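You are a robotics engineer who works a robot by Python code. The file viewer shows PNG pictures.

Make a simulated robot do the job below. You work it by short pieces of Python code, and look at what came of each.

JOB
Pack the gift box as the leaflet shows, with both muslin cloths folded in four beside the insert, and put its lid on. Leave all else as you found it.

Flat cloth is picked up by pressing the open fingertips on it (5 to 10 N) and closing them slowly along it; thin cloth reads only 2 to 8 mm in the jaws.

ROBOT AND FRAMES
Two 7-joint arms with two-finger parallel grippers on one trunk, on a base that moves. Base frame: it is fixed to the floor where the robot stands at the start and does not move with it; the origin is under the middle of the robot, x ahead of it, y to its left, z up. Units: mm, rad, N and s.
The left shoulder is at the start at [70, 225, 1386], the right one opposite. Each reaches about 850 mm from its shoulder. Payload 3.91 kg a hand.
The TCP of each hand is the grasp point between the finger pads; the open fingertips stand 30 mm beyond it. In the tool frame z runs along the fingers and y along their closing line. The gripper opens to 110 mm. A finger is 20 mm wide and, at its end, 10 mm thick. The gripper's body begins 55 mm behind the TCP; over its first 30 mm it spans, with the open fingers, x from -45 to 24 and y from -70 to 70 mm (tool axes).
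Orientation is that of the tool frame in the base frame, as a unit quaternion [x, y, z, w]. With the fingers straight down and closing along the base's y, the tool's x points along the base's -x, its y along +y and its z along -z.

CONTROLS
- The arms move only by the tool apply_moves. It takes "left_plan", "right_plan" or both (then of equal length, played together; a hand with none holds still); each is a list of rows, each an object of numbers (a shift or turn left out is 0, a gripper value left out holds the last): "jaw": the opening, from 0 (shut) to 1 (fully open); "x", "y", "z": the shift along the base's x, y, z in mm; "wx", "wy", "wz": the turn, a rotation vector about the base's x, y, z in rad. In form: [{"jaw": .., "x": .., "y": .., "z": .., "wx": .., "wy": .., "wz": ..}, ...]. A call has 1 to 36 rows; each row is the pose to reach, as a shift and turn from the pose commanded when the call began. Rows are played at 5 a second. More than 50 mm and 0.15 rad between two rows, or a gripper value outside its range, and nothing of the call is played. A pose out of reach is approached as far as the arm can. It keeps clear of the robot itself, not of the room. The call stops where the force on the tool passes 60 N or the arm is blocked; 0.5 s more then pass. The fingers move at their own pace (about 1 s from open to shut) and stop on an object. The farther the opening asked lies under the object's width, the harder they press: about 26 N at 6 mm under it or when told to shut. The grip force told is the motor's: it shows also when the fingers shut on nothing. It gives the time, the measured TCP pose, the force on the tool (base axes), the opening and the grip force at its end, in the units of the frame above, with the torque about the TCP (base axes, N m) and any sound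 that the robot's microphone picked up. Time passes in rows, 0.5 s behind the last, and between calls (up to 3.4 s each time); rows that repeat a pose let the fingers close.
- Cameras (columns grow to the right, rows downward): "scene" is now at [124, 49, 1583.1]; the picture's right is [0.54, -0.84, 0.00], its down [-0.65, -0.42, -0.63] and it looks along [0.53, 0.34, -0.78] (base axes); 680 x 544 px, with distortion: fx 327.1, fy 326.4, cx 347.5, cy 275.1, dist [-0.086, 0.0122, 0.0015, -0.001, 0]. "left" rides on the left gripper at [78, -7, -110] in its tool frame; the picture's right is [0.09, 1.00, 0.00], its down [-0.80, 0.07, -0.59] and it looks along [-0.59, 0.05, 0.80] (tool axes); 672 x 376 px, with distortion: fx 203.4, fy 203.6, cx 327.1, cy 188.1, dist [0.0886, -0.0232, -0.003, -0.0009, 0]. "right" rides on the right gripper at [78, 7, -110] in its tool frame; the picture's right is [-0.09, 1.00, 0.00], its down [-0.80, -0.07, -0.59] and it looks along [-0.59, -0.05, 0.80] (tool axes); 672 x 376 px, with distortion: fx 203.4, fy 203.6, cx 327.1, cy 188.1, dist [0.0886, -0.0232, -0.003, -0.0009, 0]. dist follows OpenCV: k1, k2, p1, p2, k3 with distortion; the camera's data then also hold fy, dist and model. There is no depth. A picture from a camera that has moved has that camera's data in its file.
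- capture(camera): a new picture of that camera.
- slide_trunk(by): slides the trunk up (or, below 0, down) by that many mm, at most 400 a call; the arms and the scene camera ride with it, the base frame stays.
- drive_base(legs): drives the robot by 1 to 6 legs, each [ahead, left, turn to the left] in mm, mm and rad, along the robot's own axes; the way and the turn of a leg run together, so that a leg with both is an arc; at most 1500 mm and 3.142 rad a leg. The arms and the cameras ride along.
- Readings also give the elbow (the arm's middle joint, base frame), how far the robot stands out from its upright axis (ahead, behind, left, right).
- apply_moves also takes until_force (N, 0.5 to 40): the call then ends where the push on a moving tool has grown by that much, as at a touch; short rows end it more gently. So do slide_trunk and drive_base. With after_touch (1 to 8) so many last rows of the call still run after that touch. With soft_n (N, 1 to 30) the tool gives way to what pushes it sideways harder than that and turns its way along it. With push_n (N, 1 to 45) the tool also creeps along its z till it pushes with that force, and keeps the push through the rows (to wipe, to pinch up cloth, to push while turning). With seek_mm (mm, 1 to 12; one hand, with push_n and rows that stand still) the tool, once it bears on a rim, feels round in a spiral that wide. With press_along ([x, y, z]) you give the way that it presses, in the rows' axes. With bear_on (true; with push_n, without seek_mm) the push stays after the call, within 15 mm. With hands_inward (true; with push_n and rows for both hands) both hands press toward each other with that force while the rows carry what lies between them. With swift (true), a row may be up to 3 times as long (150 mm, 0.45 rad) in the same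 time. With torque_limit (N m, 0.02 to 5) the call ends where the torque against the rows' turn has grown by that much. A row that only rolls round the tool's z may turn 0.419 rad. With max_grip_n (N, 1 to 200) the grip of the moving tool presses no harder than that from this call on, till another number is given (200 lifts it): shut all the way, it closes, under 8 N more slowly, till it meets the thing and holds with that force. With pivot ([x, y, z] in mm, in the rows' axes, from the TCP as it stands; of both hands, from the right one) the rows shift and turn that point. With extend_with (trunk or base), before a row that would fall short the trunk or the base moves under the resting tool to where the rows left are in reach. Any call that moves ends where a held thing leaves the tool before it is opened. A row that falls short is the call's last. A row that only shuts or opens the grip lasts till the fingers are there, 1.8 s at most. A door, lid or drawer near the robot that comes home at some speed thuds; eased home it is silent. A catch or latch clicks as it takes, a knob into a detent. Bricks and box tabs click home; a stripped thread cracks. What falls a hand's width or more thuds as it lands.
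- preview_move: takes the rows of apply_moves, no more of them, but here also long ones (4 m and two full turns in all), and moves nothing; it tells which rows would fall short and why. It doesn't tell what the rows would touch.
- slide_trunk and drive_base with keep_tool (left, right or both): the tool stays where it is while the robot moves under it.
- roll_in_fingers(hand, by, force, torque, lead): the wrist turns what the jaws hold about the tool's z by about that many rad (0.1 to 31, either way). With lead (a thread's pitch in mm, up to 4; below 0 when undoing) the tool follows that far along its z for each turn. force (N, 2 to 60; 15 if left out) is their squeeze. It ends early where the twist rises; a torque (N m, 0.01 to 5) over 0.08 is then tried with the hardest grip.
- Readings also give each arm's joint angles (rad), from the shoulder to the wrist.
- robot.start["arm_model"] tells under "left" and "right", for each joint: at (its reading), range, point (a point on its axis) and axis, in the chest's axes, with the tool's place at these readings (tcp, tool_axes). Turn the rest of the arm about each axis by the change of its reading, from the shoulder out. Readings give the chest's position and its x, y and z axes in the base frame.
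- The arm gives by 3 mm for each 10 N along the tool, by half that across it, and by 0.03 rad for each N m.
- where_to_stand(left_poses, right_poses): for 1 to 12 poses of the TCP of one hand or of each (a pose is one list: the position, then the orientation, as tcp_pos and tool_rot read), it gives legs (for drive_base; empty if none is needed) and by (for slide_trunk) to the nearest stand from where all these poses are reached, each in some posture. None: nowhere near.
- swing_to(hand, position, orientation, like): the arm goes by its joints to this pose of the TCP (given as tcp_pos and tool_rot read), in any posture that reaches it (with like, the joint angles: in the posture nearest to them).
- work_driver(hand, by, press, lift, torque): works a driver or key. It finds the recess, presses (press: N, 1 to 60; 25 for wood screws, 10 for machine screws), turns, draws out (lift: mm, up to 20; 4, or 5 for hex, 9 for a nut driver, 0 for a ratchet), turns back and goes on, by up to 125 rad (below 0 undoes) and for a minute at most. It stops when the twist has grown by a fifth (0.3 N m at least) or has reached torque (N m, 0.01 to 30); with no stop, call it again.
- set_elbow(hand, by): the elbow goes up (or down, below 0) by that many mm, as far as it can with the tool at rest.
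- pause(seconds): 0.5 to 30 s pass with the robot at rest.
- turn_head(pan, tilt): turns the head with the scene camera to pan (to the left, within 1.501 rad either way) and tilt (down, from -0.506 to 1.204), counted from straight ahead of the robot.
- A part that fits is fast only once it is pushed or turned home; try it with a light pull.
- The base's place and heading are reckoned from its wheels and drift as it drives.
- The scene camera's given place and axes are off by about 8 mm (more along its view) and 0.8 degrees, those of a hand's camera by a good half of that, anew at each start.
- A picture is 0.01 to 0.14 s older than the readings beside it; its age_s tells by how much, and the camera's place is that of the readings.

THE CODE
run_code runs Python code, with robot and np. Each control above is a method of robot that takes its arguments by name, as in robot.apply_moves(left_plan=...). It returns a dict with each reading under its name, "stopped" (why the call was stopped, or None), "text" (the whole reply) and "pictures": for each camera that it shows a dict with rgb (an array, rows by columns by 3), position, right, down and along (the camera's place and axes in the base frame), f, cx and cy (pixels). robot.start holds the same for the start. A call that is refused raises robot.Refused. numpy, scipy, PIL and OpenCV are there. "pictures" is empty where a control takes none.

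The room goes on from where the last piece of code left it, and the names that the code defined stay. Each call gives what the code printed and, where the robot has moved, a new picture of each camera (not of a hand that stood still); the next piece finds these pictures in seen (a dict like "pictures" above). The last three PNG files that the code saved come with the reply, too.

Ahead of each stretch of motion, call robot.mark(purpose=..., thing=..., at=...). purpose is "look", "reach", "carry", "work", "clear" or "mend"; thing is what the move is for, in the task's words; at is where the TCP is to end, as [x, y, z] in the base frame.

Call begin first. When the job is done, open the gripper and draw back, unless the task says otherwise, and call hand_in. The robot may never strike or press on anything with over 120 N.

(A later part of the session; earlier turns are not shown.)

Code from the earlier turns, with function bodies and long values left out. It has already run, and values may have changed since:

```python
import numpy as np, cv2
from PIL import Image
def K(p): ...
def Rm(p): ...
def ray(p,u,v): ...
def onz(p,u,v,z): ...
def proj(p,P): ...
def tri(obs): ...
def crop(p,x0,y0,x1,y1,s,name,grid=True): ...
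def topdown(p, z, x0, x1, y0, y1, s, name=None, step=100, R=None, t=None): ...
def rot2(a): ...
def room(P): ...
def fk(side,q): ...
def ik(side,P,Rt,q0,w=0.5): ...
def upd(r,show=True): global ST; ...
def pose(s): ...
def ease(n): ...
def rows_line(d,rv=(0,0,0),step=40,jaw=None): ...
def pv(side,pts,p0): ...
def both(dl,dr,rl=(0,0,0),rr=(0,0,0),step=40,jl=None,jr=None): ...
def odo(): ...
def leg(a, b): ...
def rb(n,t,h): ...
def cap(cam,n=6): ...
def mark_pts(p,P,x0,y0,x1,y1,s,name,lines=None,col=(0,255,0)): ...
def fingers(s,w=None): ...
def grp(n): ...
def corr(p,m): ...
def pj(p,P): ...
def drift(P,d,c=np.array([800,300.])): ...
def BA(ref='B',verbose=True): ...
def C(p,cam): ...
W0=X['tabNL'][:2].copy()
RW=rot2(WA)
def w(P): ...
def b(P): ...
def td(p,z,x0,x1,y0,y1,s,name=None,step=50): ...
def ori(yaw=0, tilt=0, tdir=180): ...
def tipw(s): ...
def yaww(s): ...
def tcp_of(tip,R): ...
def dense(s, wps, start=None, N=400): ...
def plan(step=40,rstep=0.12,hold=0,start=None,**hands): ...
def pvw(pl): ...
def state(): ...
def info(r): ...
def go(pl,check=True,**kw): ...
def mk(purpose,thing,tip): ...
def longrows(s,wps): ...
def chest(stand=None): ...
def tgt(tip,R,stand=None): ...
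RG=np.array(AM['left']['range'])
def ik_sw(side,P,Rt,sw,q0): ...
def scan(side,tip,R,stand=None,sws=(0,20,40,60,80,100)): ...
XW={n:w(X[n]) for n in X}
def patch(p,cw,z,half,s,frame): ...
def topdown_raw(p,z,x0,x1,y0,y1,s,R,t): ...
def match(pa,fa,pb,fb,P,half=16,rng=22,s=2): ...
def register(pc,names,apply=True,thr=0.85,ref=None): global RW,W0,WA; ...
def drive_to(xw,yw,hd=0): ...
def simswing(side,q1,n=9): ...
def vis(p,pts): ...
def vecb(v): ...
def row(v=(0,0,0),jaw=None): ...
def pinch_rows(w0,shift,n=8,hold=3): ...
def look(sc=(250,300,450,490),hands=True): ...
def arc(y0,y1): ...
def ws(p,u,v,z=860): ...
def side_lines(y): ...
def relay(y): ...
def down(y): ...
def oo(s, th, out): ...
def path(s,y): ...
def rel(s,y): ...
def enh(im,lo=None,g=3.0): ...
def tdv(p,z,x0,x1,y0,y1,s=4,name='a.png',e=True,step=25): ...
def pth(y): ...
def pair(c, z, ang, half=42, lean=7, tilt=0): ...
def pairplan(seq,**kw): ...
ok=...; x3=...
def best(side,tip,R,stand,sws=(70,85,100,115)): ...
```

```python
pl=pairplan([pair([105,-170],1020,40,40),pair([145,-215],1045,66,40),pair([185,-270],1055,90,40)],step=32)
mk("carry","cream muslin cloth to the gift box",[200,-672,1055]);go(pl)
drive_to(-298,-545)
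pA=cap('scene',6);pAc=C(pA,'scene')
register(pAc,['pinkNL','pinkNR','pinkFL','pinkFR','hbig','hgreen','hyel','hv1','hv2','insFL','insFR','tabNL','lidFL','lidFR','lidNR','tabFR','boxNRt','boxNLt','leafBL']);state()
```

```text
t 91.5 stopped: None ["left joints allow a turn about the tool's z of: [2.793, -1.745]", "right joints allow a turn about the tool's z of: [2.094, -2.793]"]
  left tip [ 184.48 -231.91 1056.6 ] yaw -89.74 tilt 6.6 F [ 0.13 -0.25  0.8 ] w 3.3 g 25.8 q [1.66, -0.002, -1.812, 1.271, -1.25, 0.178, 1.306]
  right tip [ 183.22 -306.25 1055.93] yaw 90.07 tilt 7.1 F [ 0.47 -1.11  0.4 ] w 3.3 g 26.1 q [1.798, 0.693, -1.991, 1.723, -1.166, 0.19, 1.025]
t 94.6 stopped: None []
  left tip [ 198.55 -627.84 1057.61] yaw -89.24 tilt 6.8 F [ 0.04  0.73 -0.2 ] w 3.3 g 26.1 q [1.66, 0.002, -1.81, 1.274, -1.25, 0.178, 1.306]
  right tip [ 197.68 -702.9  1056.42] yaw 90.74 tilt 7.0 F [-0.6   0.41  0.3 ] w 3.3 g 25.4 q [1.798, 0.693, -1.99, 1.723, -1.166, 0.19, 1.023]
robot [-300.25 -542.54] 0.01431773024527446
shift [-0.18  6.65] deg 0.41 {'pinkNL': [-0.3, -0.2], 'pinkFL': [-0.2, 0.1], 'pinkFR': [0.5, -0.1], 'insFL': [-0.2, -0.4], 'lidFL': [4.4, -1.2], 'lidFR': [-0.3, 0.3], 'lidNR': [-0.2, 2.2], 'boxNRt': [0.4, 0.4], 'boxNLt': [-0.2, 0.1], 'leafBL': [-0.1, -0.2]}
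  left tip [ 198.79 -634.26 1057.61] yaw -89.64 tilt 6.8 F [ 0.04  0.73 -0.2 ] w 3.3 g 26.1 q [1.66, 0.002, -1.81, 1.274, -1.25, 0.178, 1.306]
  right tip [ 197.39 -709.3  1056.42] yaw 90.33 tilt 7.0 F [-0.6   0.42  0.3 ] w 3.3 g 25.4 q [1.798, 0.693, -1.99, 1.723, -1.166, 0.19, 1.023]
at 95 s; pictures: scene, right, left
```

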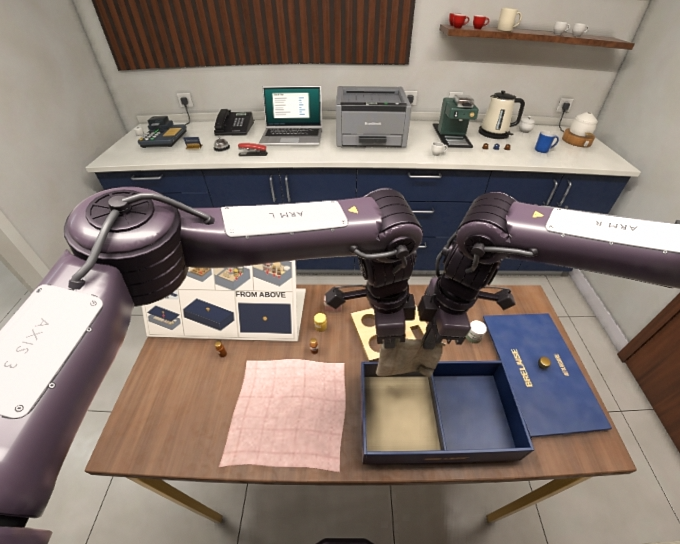

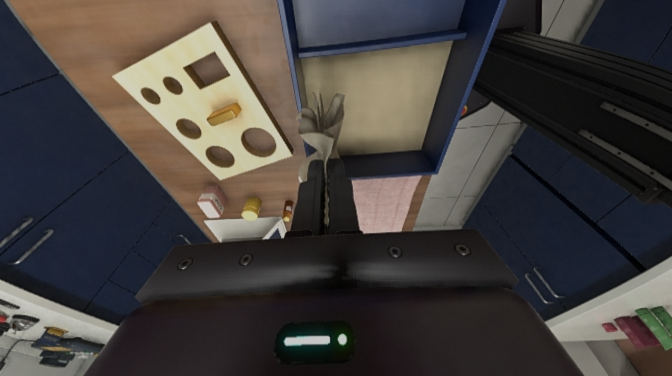

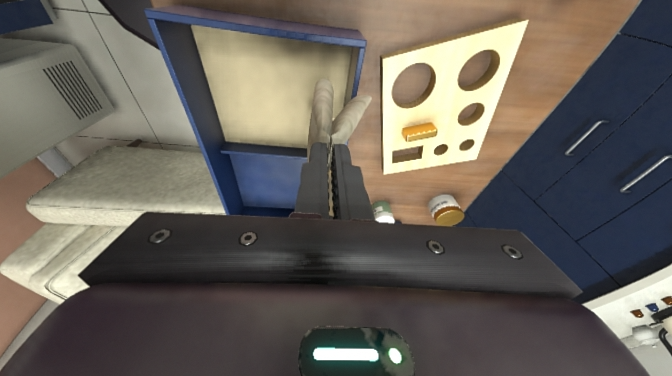

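```python
S5=pA;L5=cap('left',4);R5=cap('right',4);S5c,L5c,R5c=C(S5,'scene'),C(L5,'left'),C(R5,'right');F5=(RW.copy(),W0.copy())
def rect(x0,x1,y0,y1,z): return [b([x0,y0,z]),b([x0,y1,z]),b([x1,y1,z]),b([x1,y0,z]),b([x0,y0,z])]
BOX=[rect(33.5,234,-587.2,-921.2,926.3)]
mark_pts(S5c,[],350,320,545,475,8,'a.png',BOX)
mark_pts(L5c,[b(XW[n]) for n in XW if n[:3]=='ins' or n[0]=='h'],140,0,540,225,4,'b.png',BOX)
mark_pts(R5c,[b(XW[n]) for n in XW if n[:3]=='ins' or n[0]=='h'],100,0,510,225,4,'c.png',BOX);
```

```text
at 96 s; pictures: a.png, b.png, c.png
```

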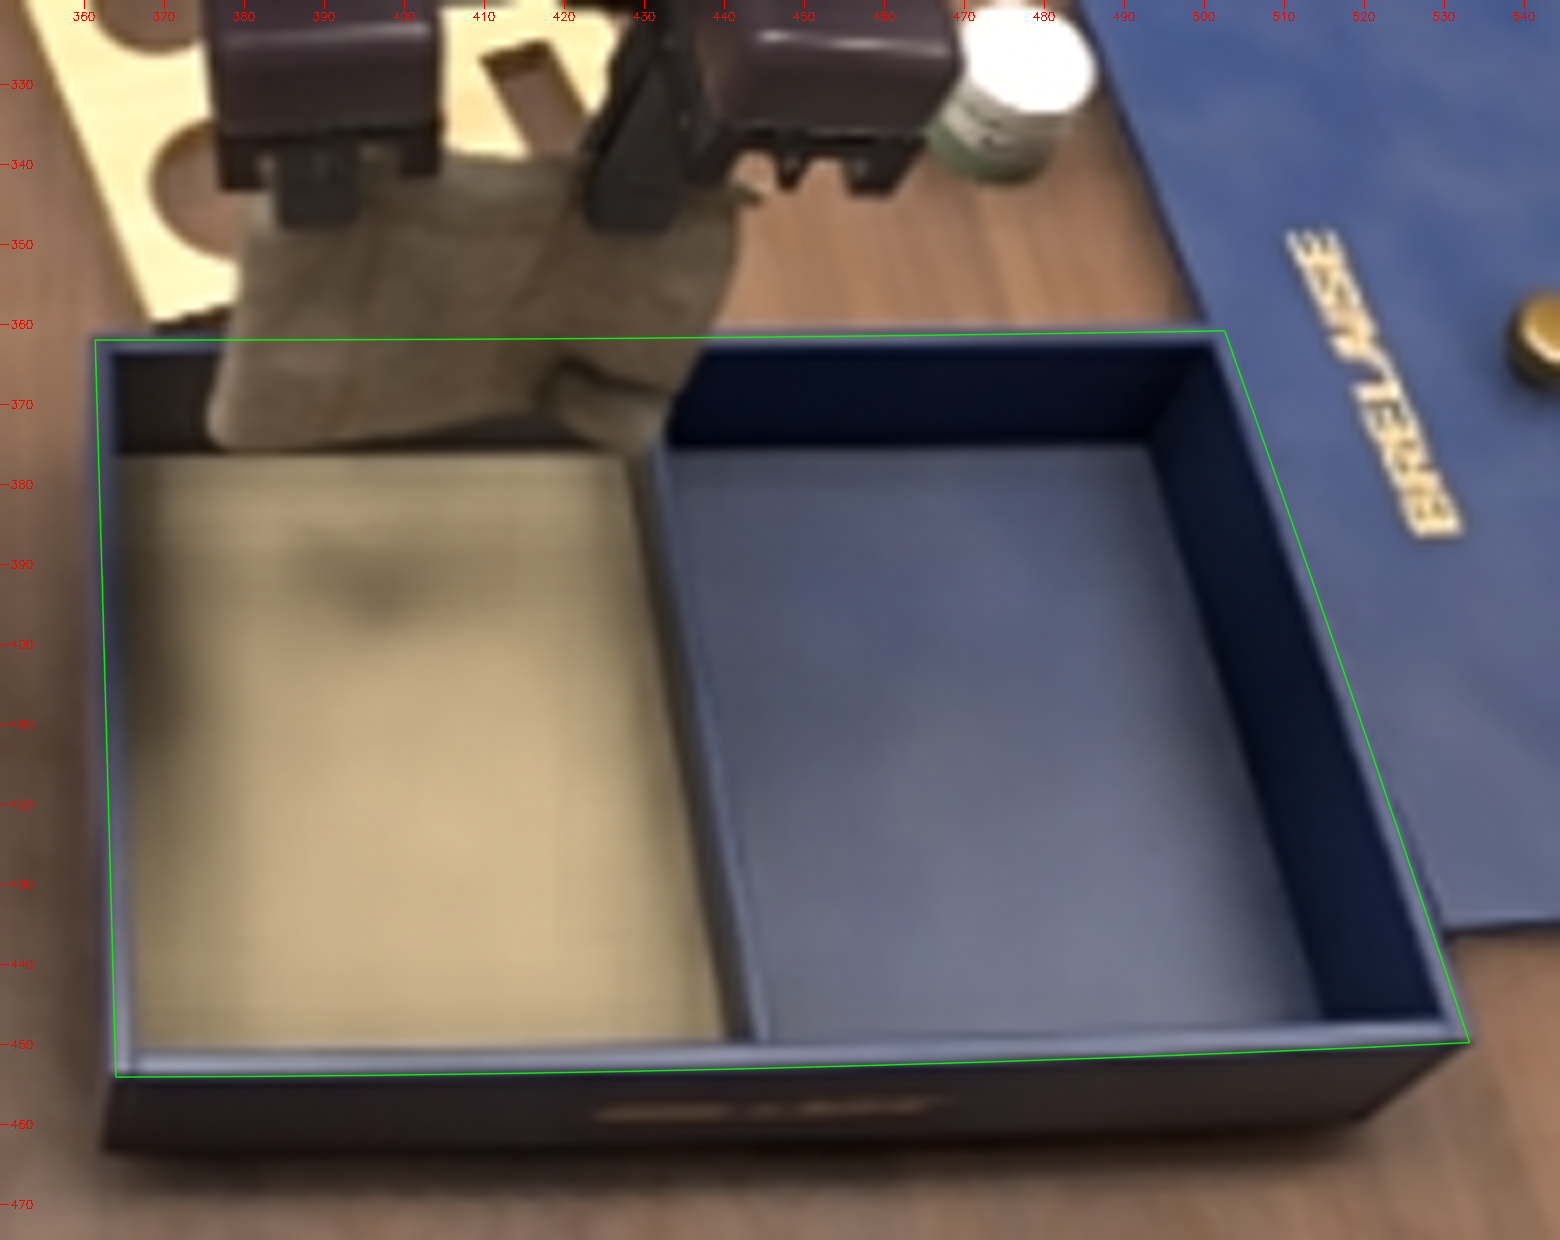

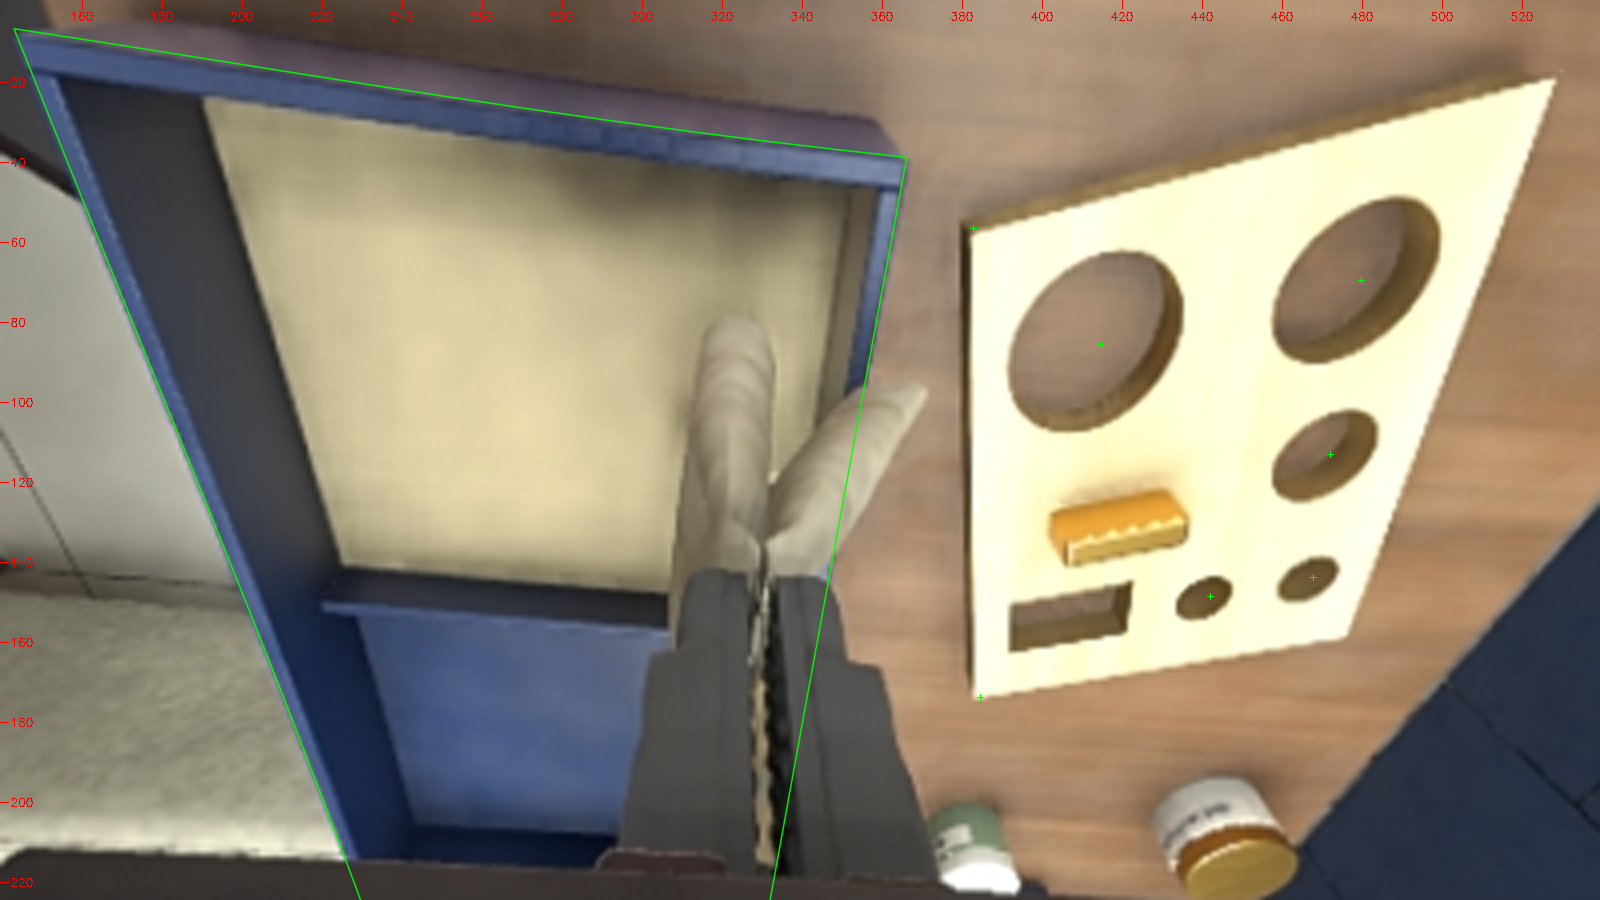

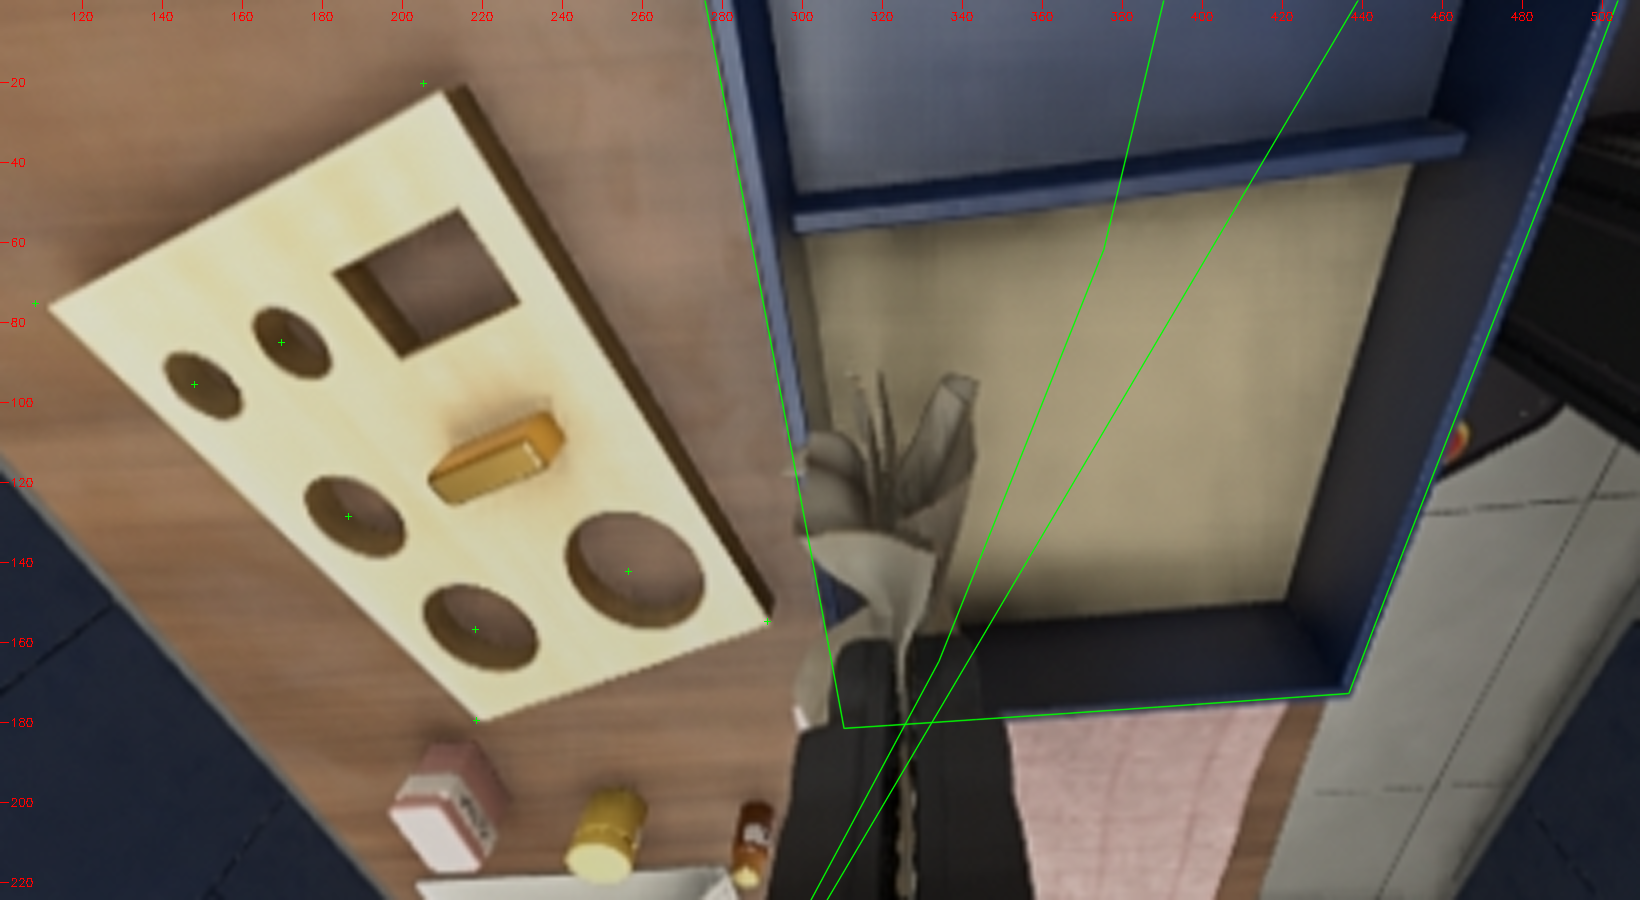

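```python
def onx(p,u,v,x):
    o,d=ray(p,u,v);o=w(o);d=np.r_[RW.T@d[:2],d[2]];return o+d*(x-o[0])/d[0]
def triw(obs): P,e=tri(obs);return w(P),e
print('cloth L',triw([(S5c,378,374.5),(L5c,323.3,79)]),'far half',triw([(L5c,370,96),(R5c,300,179)]))
print('cloth R',triw([(S5c,428,376),(R5c,339,94)]),onx(S5c,432,374,188),onx(S5c,442,346,195),onx(S5c,380,346,195))
print('divider near top',triw([(L5c,220,151),(R5c,465.3,35.5)]))
print('pad near right corner',ws(L5c,225.3,140.5,862),'pad far',ws(S5c,427.5,376.3,862),ws(S5c,400,376.3,862),'pad near-left',ws(R5c,421.3,149,862),'blue far right',ws(S5c,492.8,375.2,862),ws(L5c,243,206.3,862))
```

```text
cloth L (array([ 194.96, -622.13,  939.14]), [0.4, 0.4]) far half (array([ 241.48, -625.66,  963.99]), [0.4, 0.4])
cloth R (array([ 182.35, -729.08,  954.46]), [0.5, 0.5]) [ 188.   -738.65  953.34] [ 195.   -740.54 1052.83] [ 195.   -618.25 1053.63]
divider near top (array([  40.97, -753.79,  894.31]), [0.6, 0.6])
pad near right corner [  38.72 -753.93  862.  ] pad far [ 230.75 -752.49  862.  ] [ 231.3  -684.39  862.  ] pad near-left [  36.16 -589.98  862.  ] blue far right [ 231.16 -918.05  862.  ] [  36.89 -921.13  862.  ]
at 96 s; pictures: none, as the robot has not moved
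```

```python
yc=-664.5
seq=[pair([197,yc],1020,90,38,7,6),pair([198,yc],984,90,38,7,12),pair([175,yc],968,90,38,7,14),pair([142,yc],932,90,38,7,14),pair([108,yc],890,90,38,7,14),pair([98,yc],880,90,38,7,14)]
mk("carry","cream muslin cloth into the gift box",[98,yc,880]);go(pairplan(seq,step=18))
pA=look((330,330,550,490))
```

```text
t 99.3 stopped: None ["left joints allow a turn about the tool's z of: [1.92, -2.618]", "right joints allow a turn about the tool's z of: [2.269, -2.793]"]
  left tip [  96.56 -626.66  879.67] yaw -90.10 tilt 15.4 F [-0.85  0.3  -0.6 ] w 3.3 g 26.1 q [1.347, 0.009, -2.077, 1.557, -0.92, -0.456, 1.487]
  right tip [  98.43 -704.55  881.18] yaw 90.03 tilt 15.4 F [0.83 0.87 1.  ] w 3.3 g 26.9 q [1.384, 0.806, -2.168, 1.953, -0.653, -0.511, 0.925]
at 99 s; pictures: scene, right, left, a.png, b.png
```

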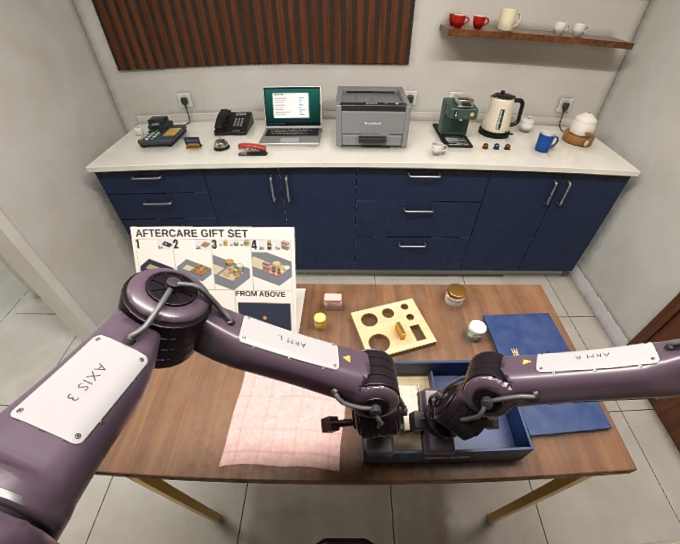

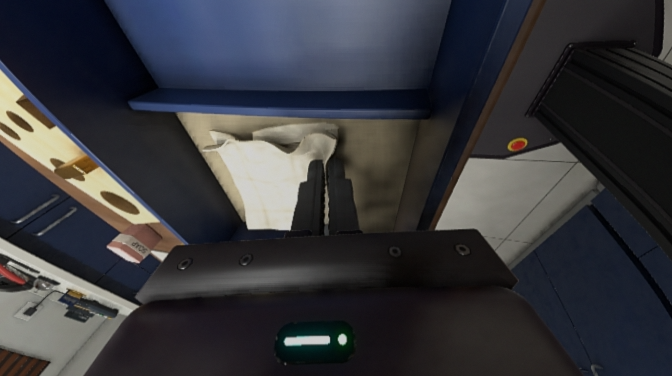

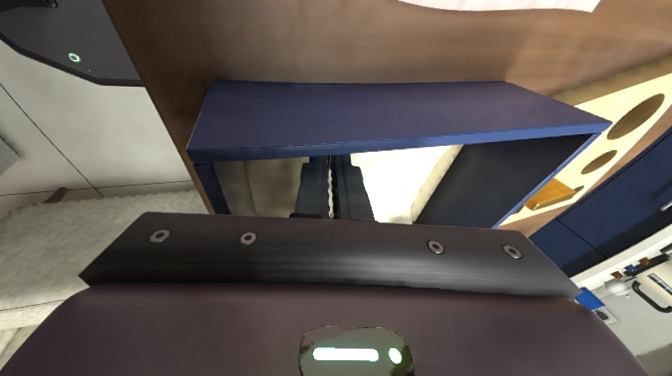

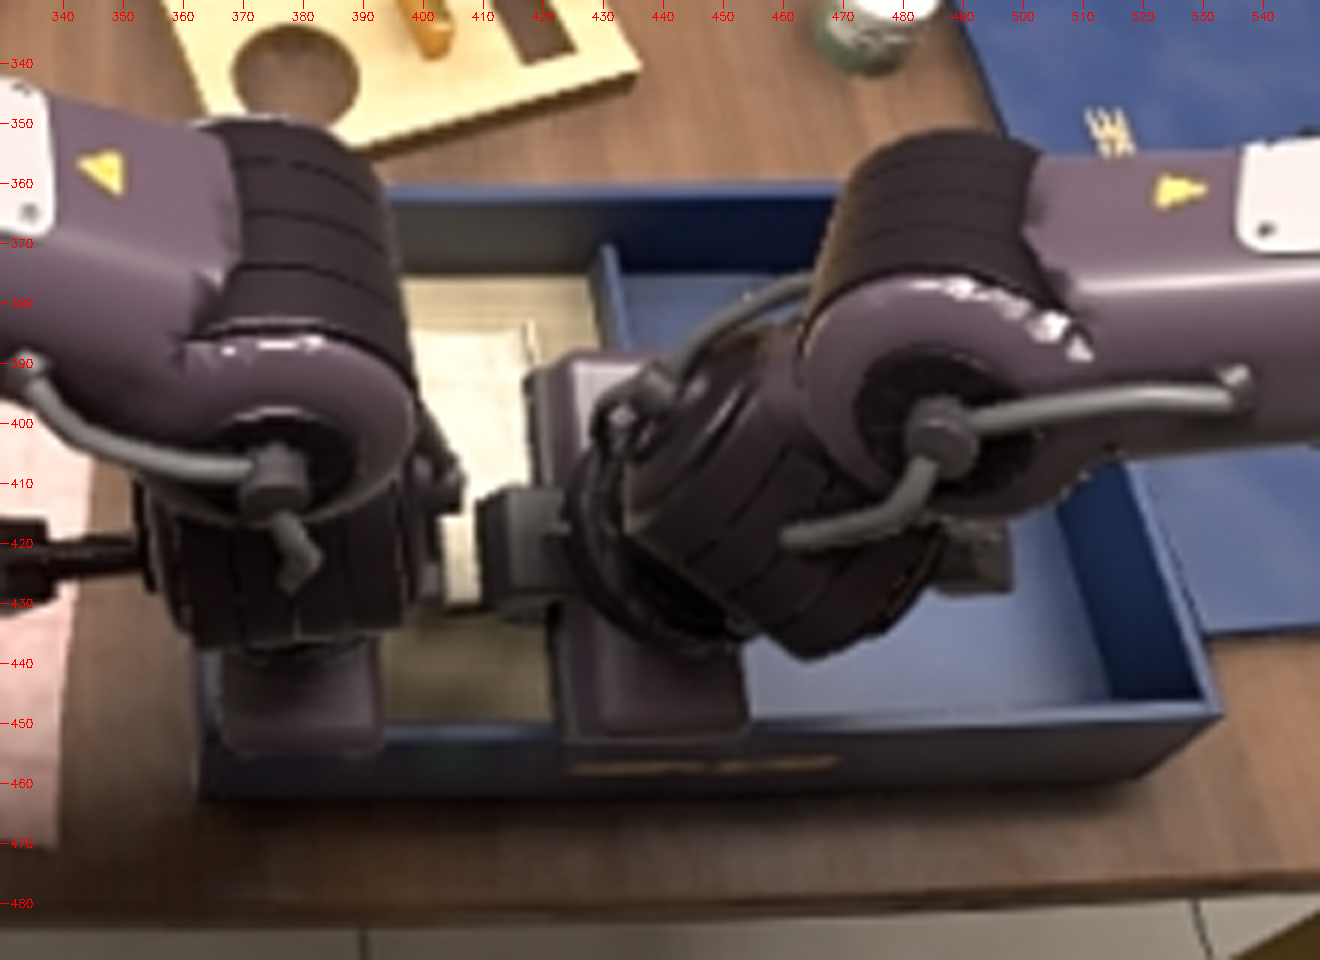

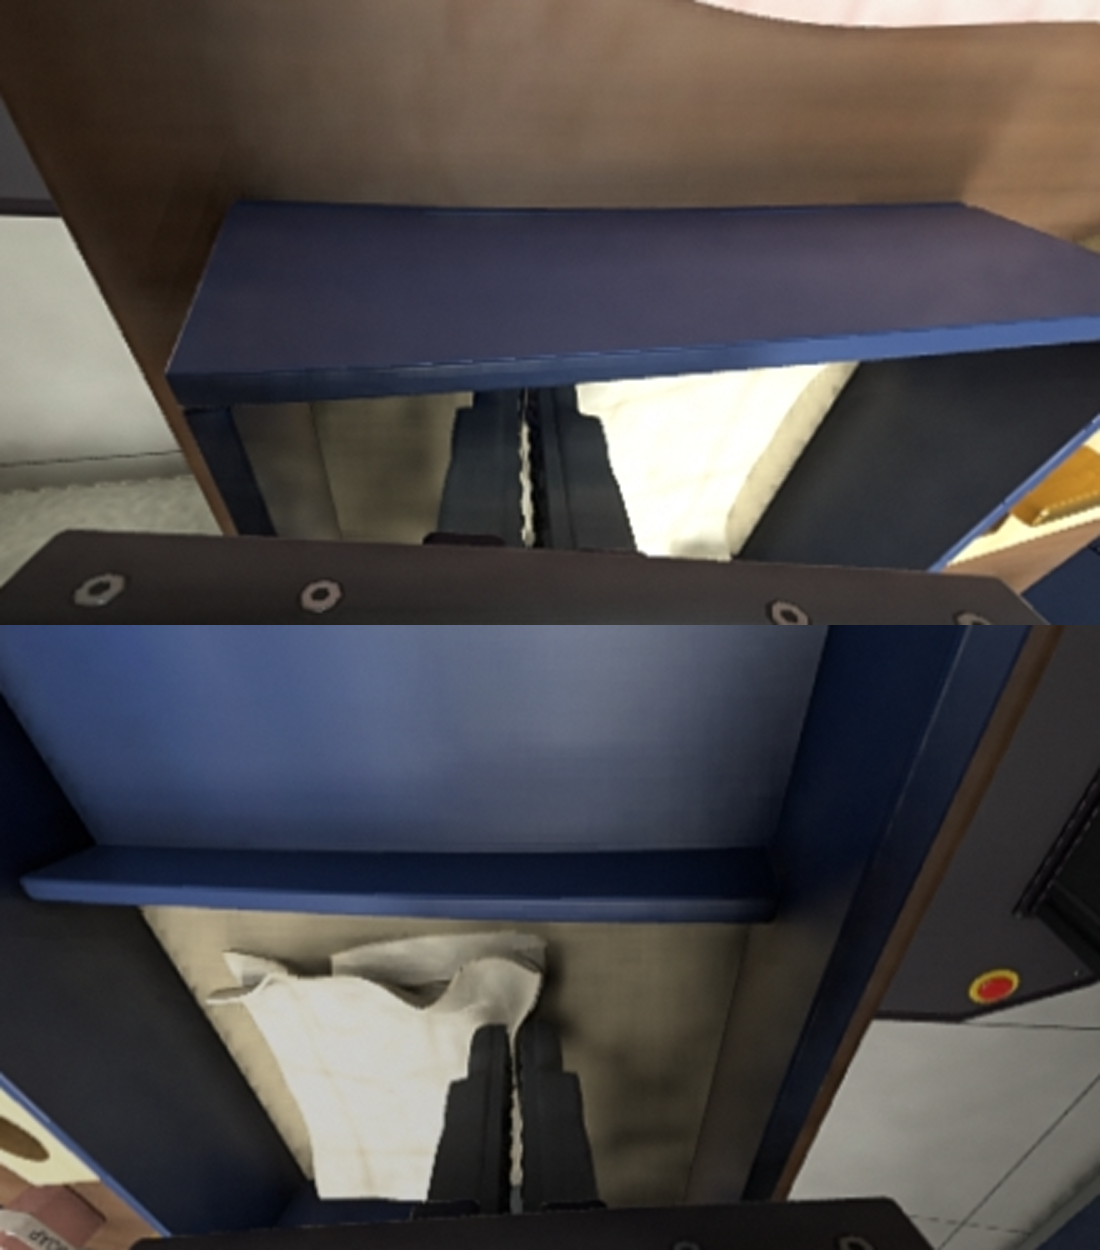

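```python
mk("clear","cream muslin cloth",[90,yc,975])
seq=[pair([83,yc],881,90,39,7,9),pair([80,yc],900,90,39,7,3),pair([95,yc+10],945,90,46,6,0),pair([110,yc+30],975,90,62,4,0)]
pl=pairplan(seq,step=22)
for s in('left','right'): pl[s+'_plan']=[row(jaw=15)]*3+[dict(r_,jaw=15/110) for r_ in pl[s+'_plan']]
go(pl)
pA=look((330,330,550,490))
```

```text
t 102.4 stopped: None ["left joints allow a turn about the tool's z of: [4.887, -1.571]", "right joints allow a turn about the tool's z of: [1.92, -4.363]"]
  left tip [ 112.69 -572.73  977.08] yaw -89.68 tilt 4.3 F [-0.31  0.32 -0.4 ] w 15.0 g 0.1 q [1.524, 0.206, -1.895, 1.67, -1.168, -0.079, 1.459]
  right tip [ 109.67 -695.45  975.77] yaw 90.04 tilt 3.8 F [0.03 0.09 0.7 ] w 15.2 g 0.1 q [1.578, 0.726, -1.981, 1.939, -1.122, -0.122, 1.173]
at 102 s; pictures: scene, right, left, a.png, b.png
```

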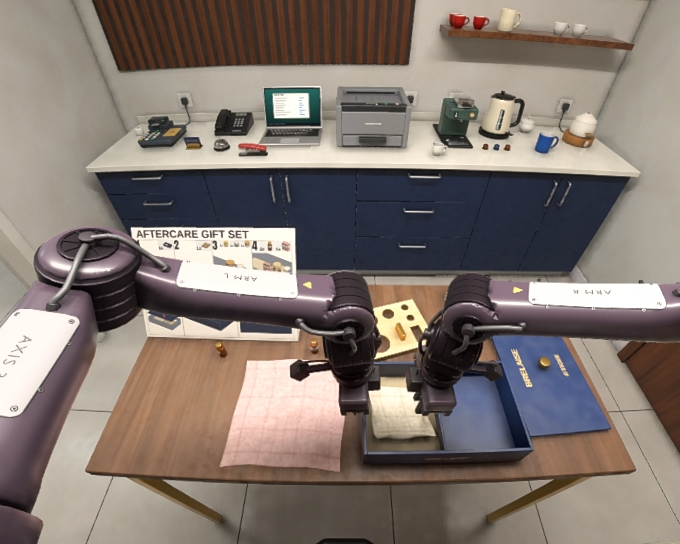

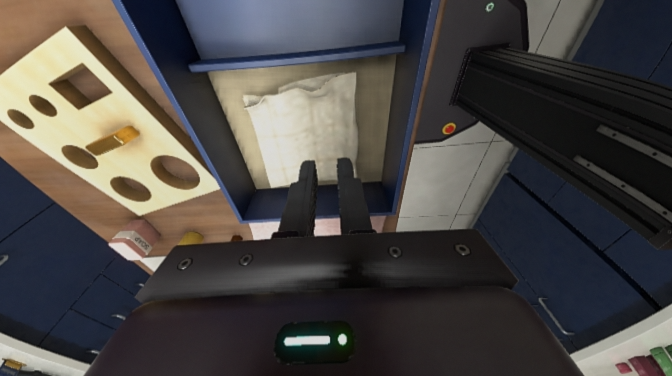

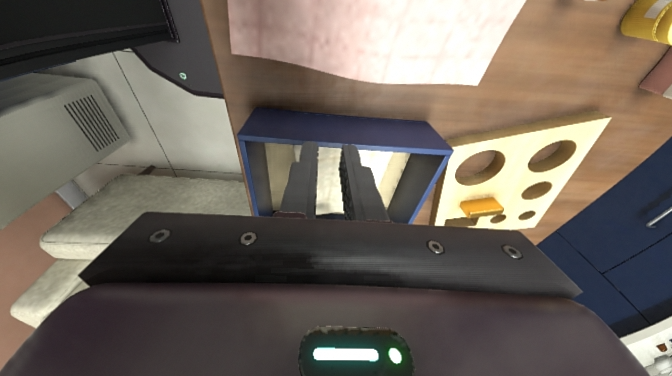

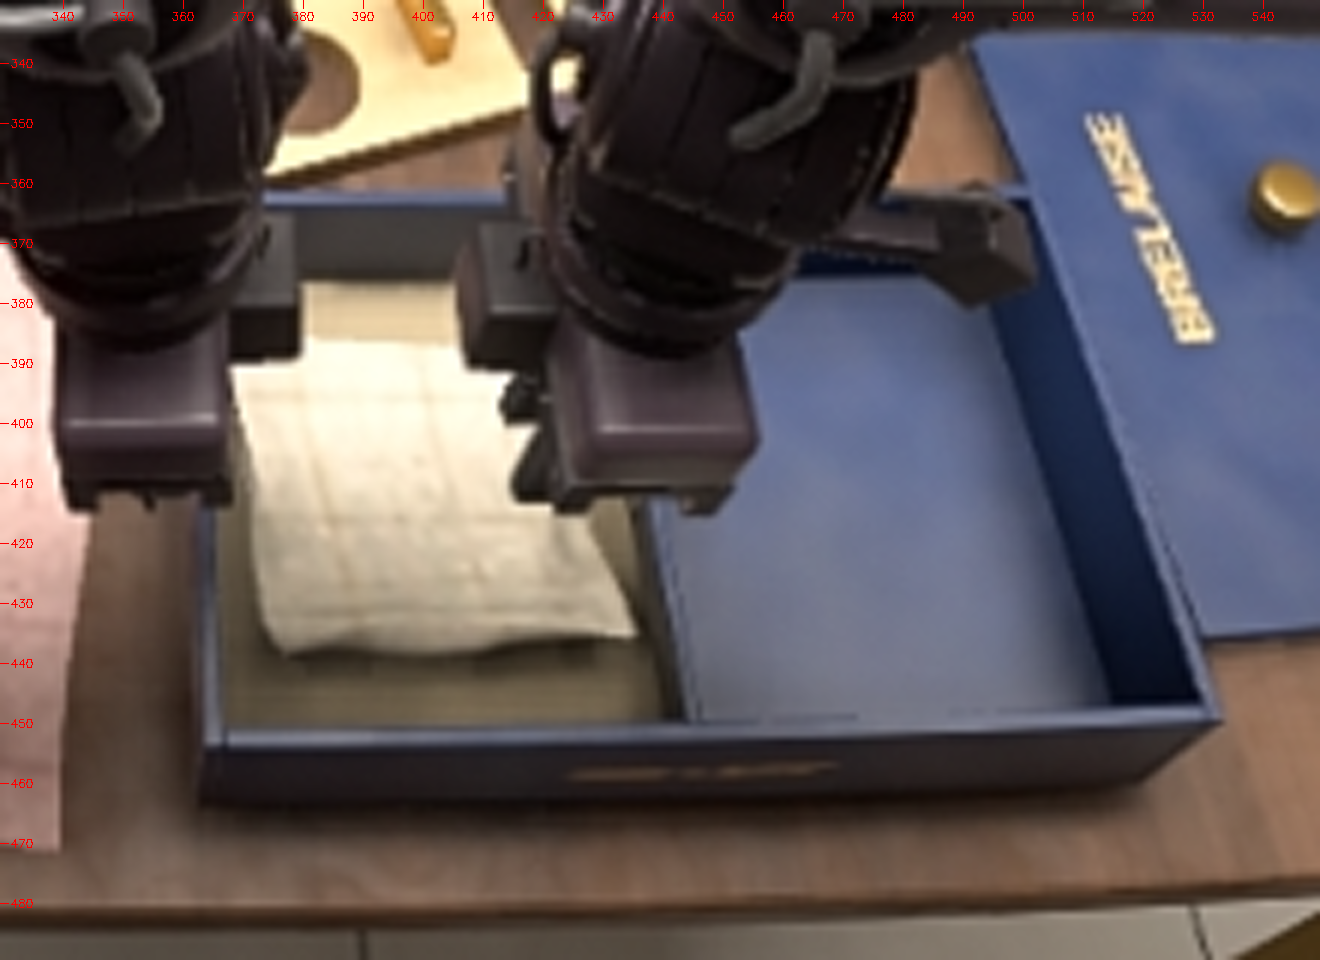

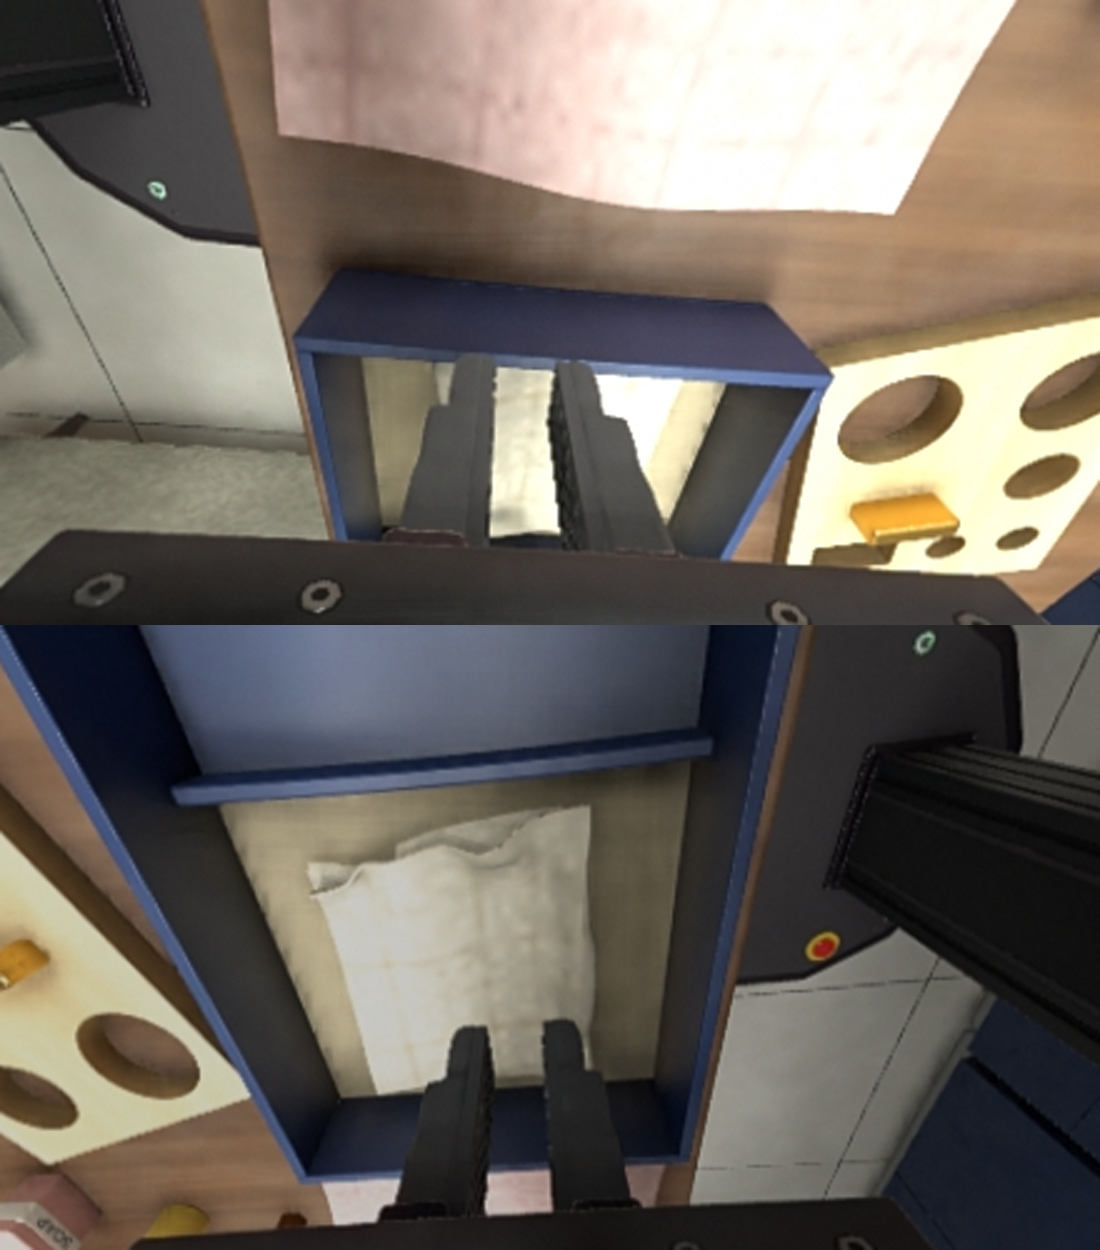

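```python
RA=C(cap('right',8),'right');pA=C(cap('scene',8),'scene')
a=tdv(RA,870,50,235,-765,-585,5,None,e=False);Image.fromarray(a).save('a.png')
crop(RA,230,60,370,130,10,'b.png')
tdv(pA,861,0,300,-570,-270,3.5,'c.png');
```

```text
at 102 s; pictures: a.png, b.png, c.png
```

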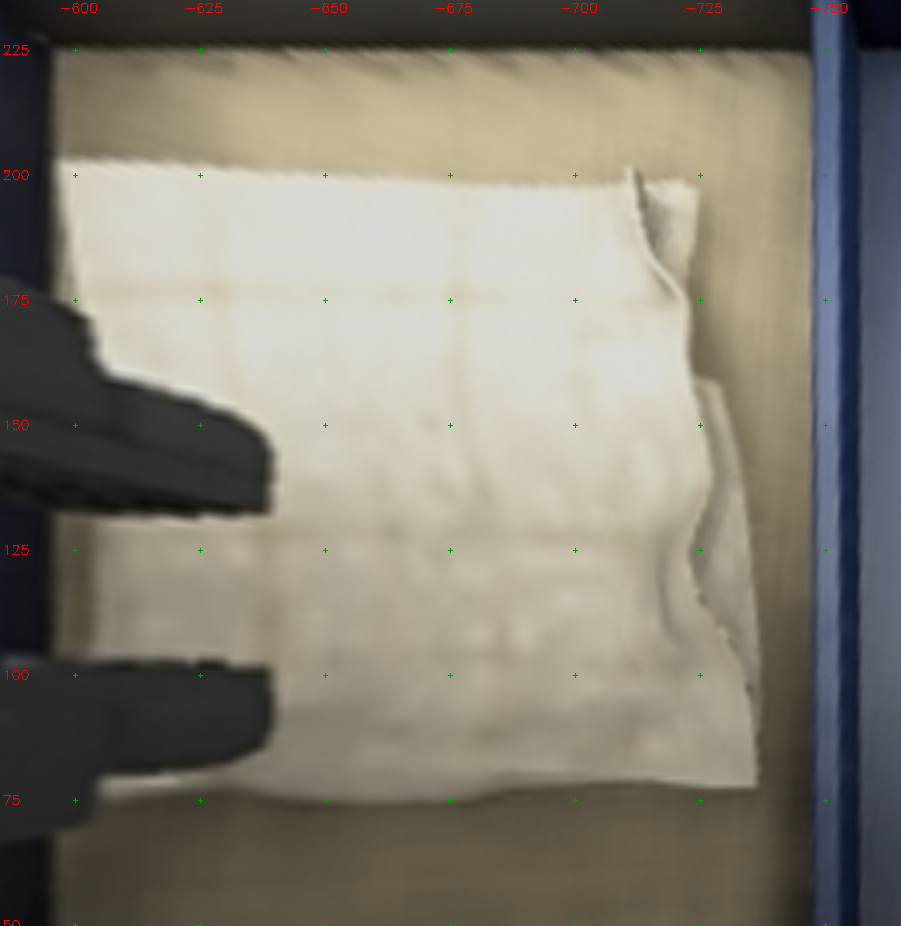

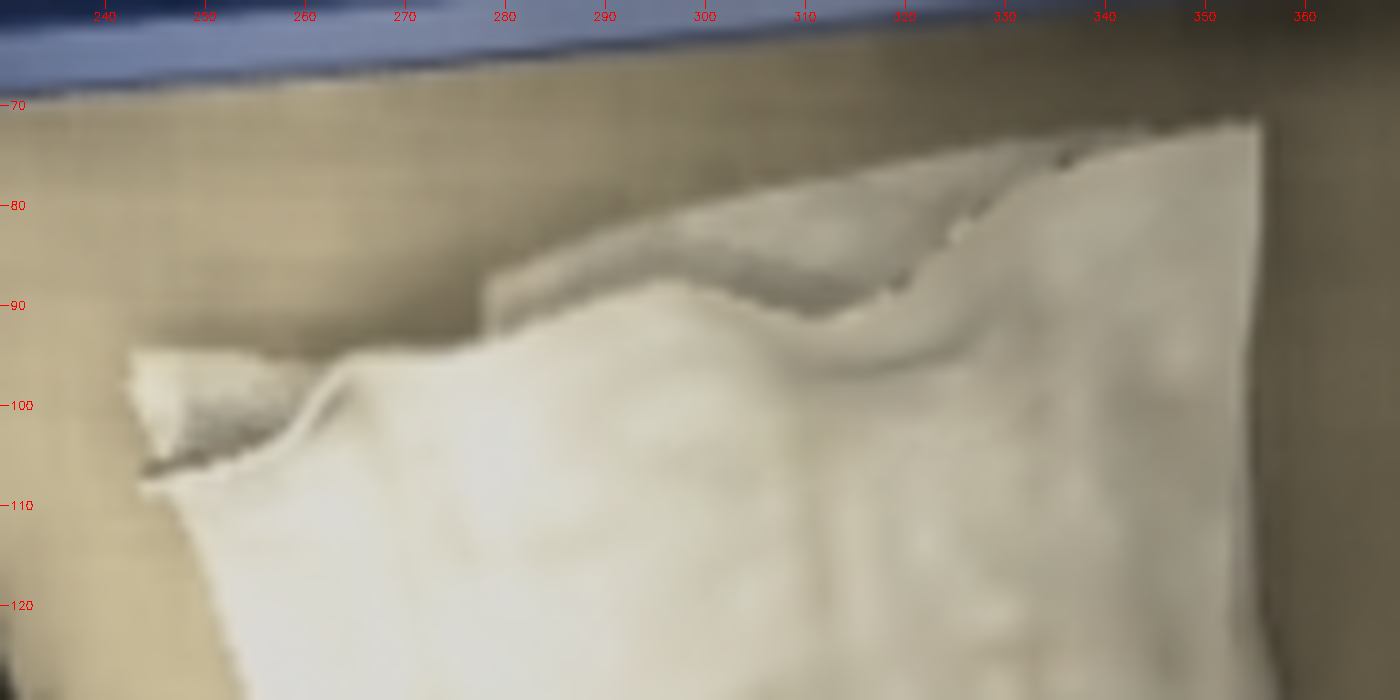

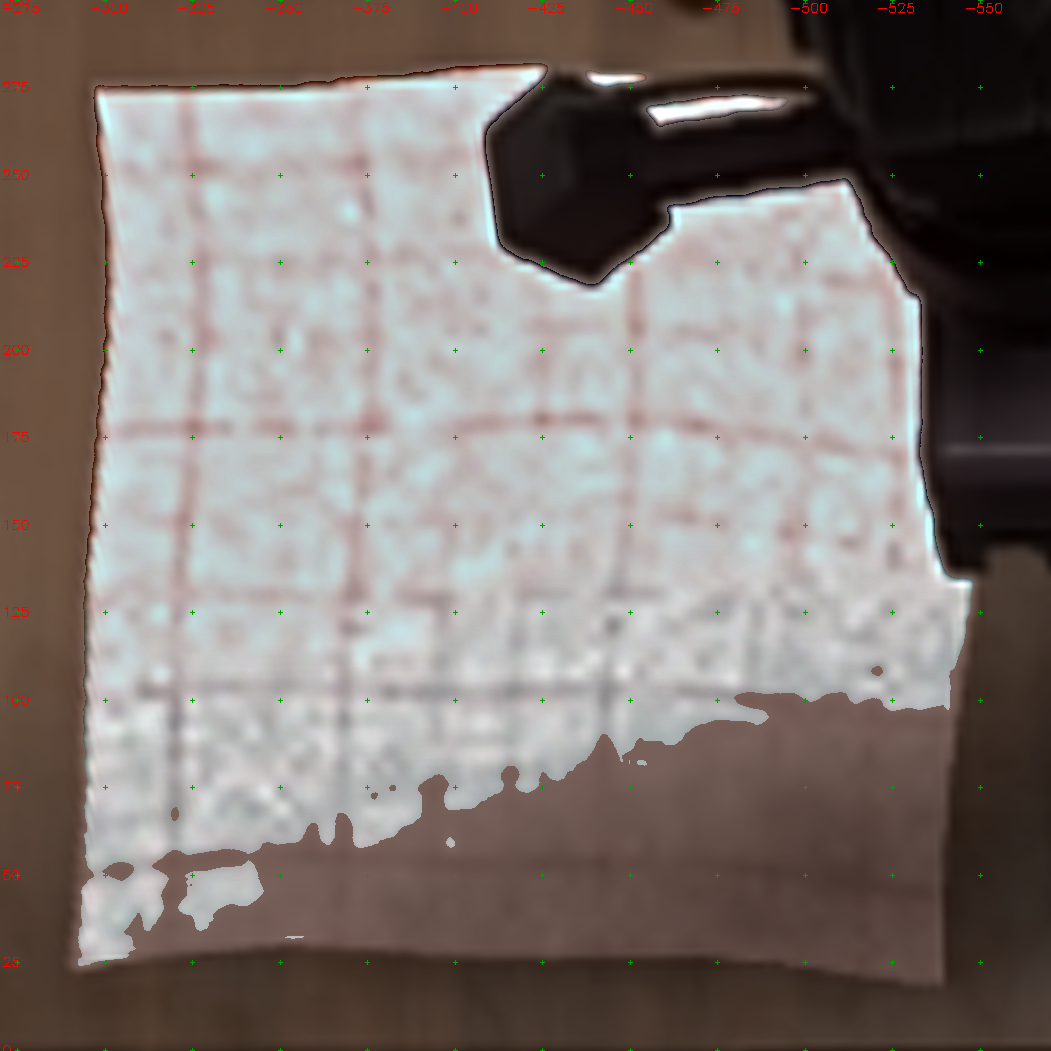

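```python
def enh2(im,g=5):
    f=im.astype('f4');bl=cv2.GaussianBlur(f,(0,0),22);d=(f-bl)[...,2];return np.repeat(np.clip(150+d*g,0,255)[...,None],3,2).astype('u1')
pA=C(cap('scene',16),'scene')
ims=[]
for p in(pA,RA):
    im=enh2(topdown_raw(p,870,60,220,-750,-590,4.5,RW,W0),6 if p is pA else 10).copy()
    for x in range(75,220,25):
        cv2.putText(im,str(x),(2,int((220-x)*4.5)+4),0,.45,(255,0,0),1)
        for y in range(-750,-590,25): cv2.drawMarker(im,(int((-590-y)*4.5),int((220-x)*4.5)),(0,200,0),cv2.MARKER_CROSS,5,1)
    for y in range(-750,-590,25): cv2.putText(im,str(y),(int((-590-y)*4.5)-16,12),0,.45,(255,0,0),1)
    ims.append(im)
Image.fromarray(np.hstack(ims)).save('a.png');print(w(pA['position']),w(RA['position']))
```

```text
[-157.97 -553.62 1600.23] [ 100.99 -783.91 1104.32]
at 102 s; pictures: a.png
```

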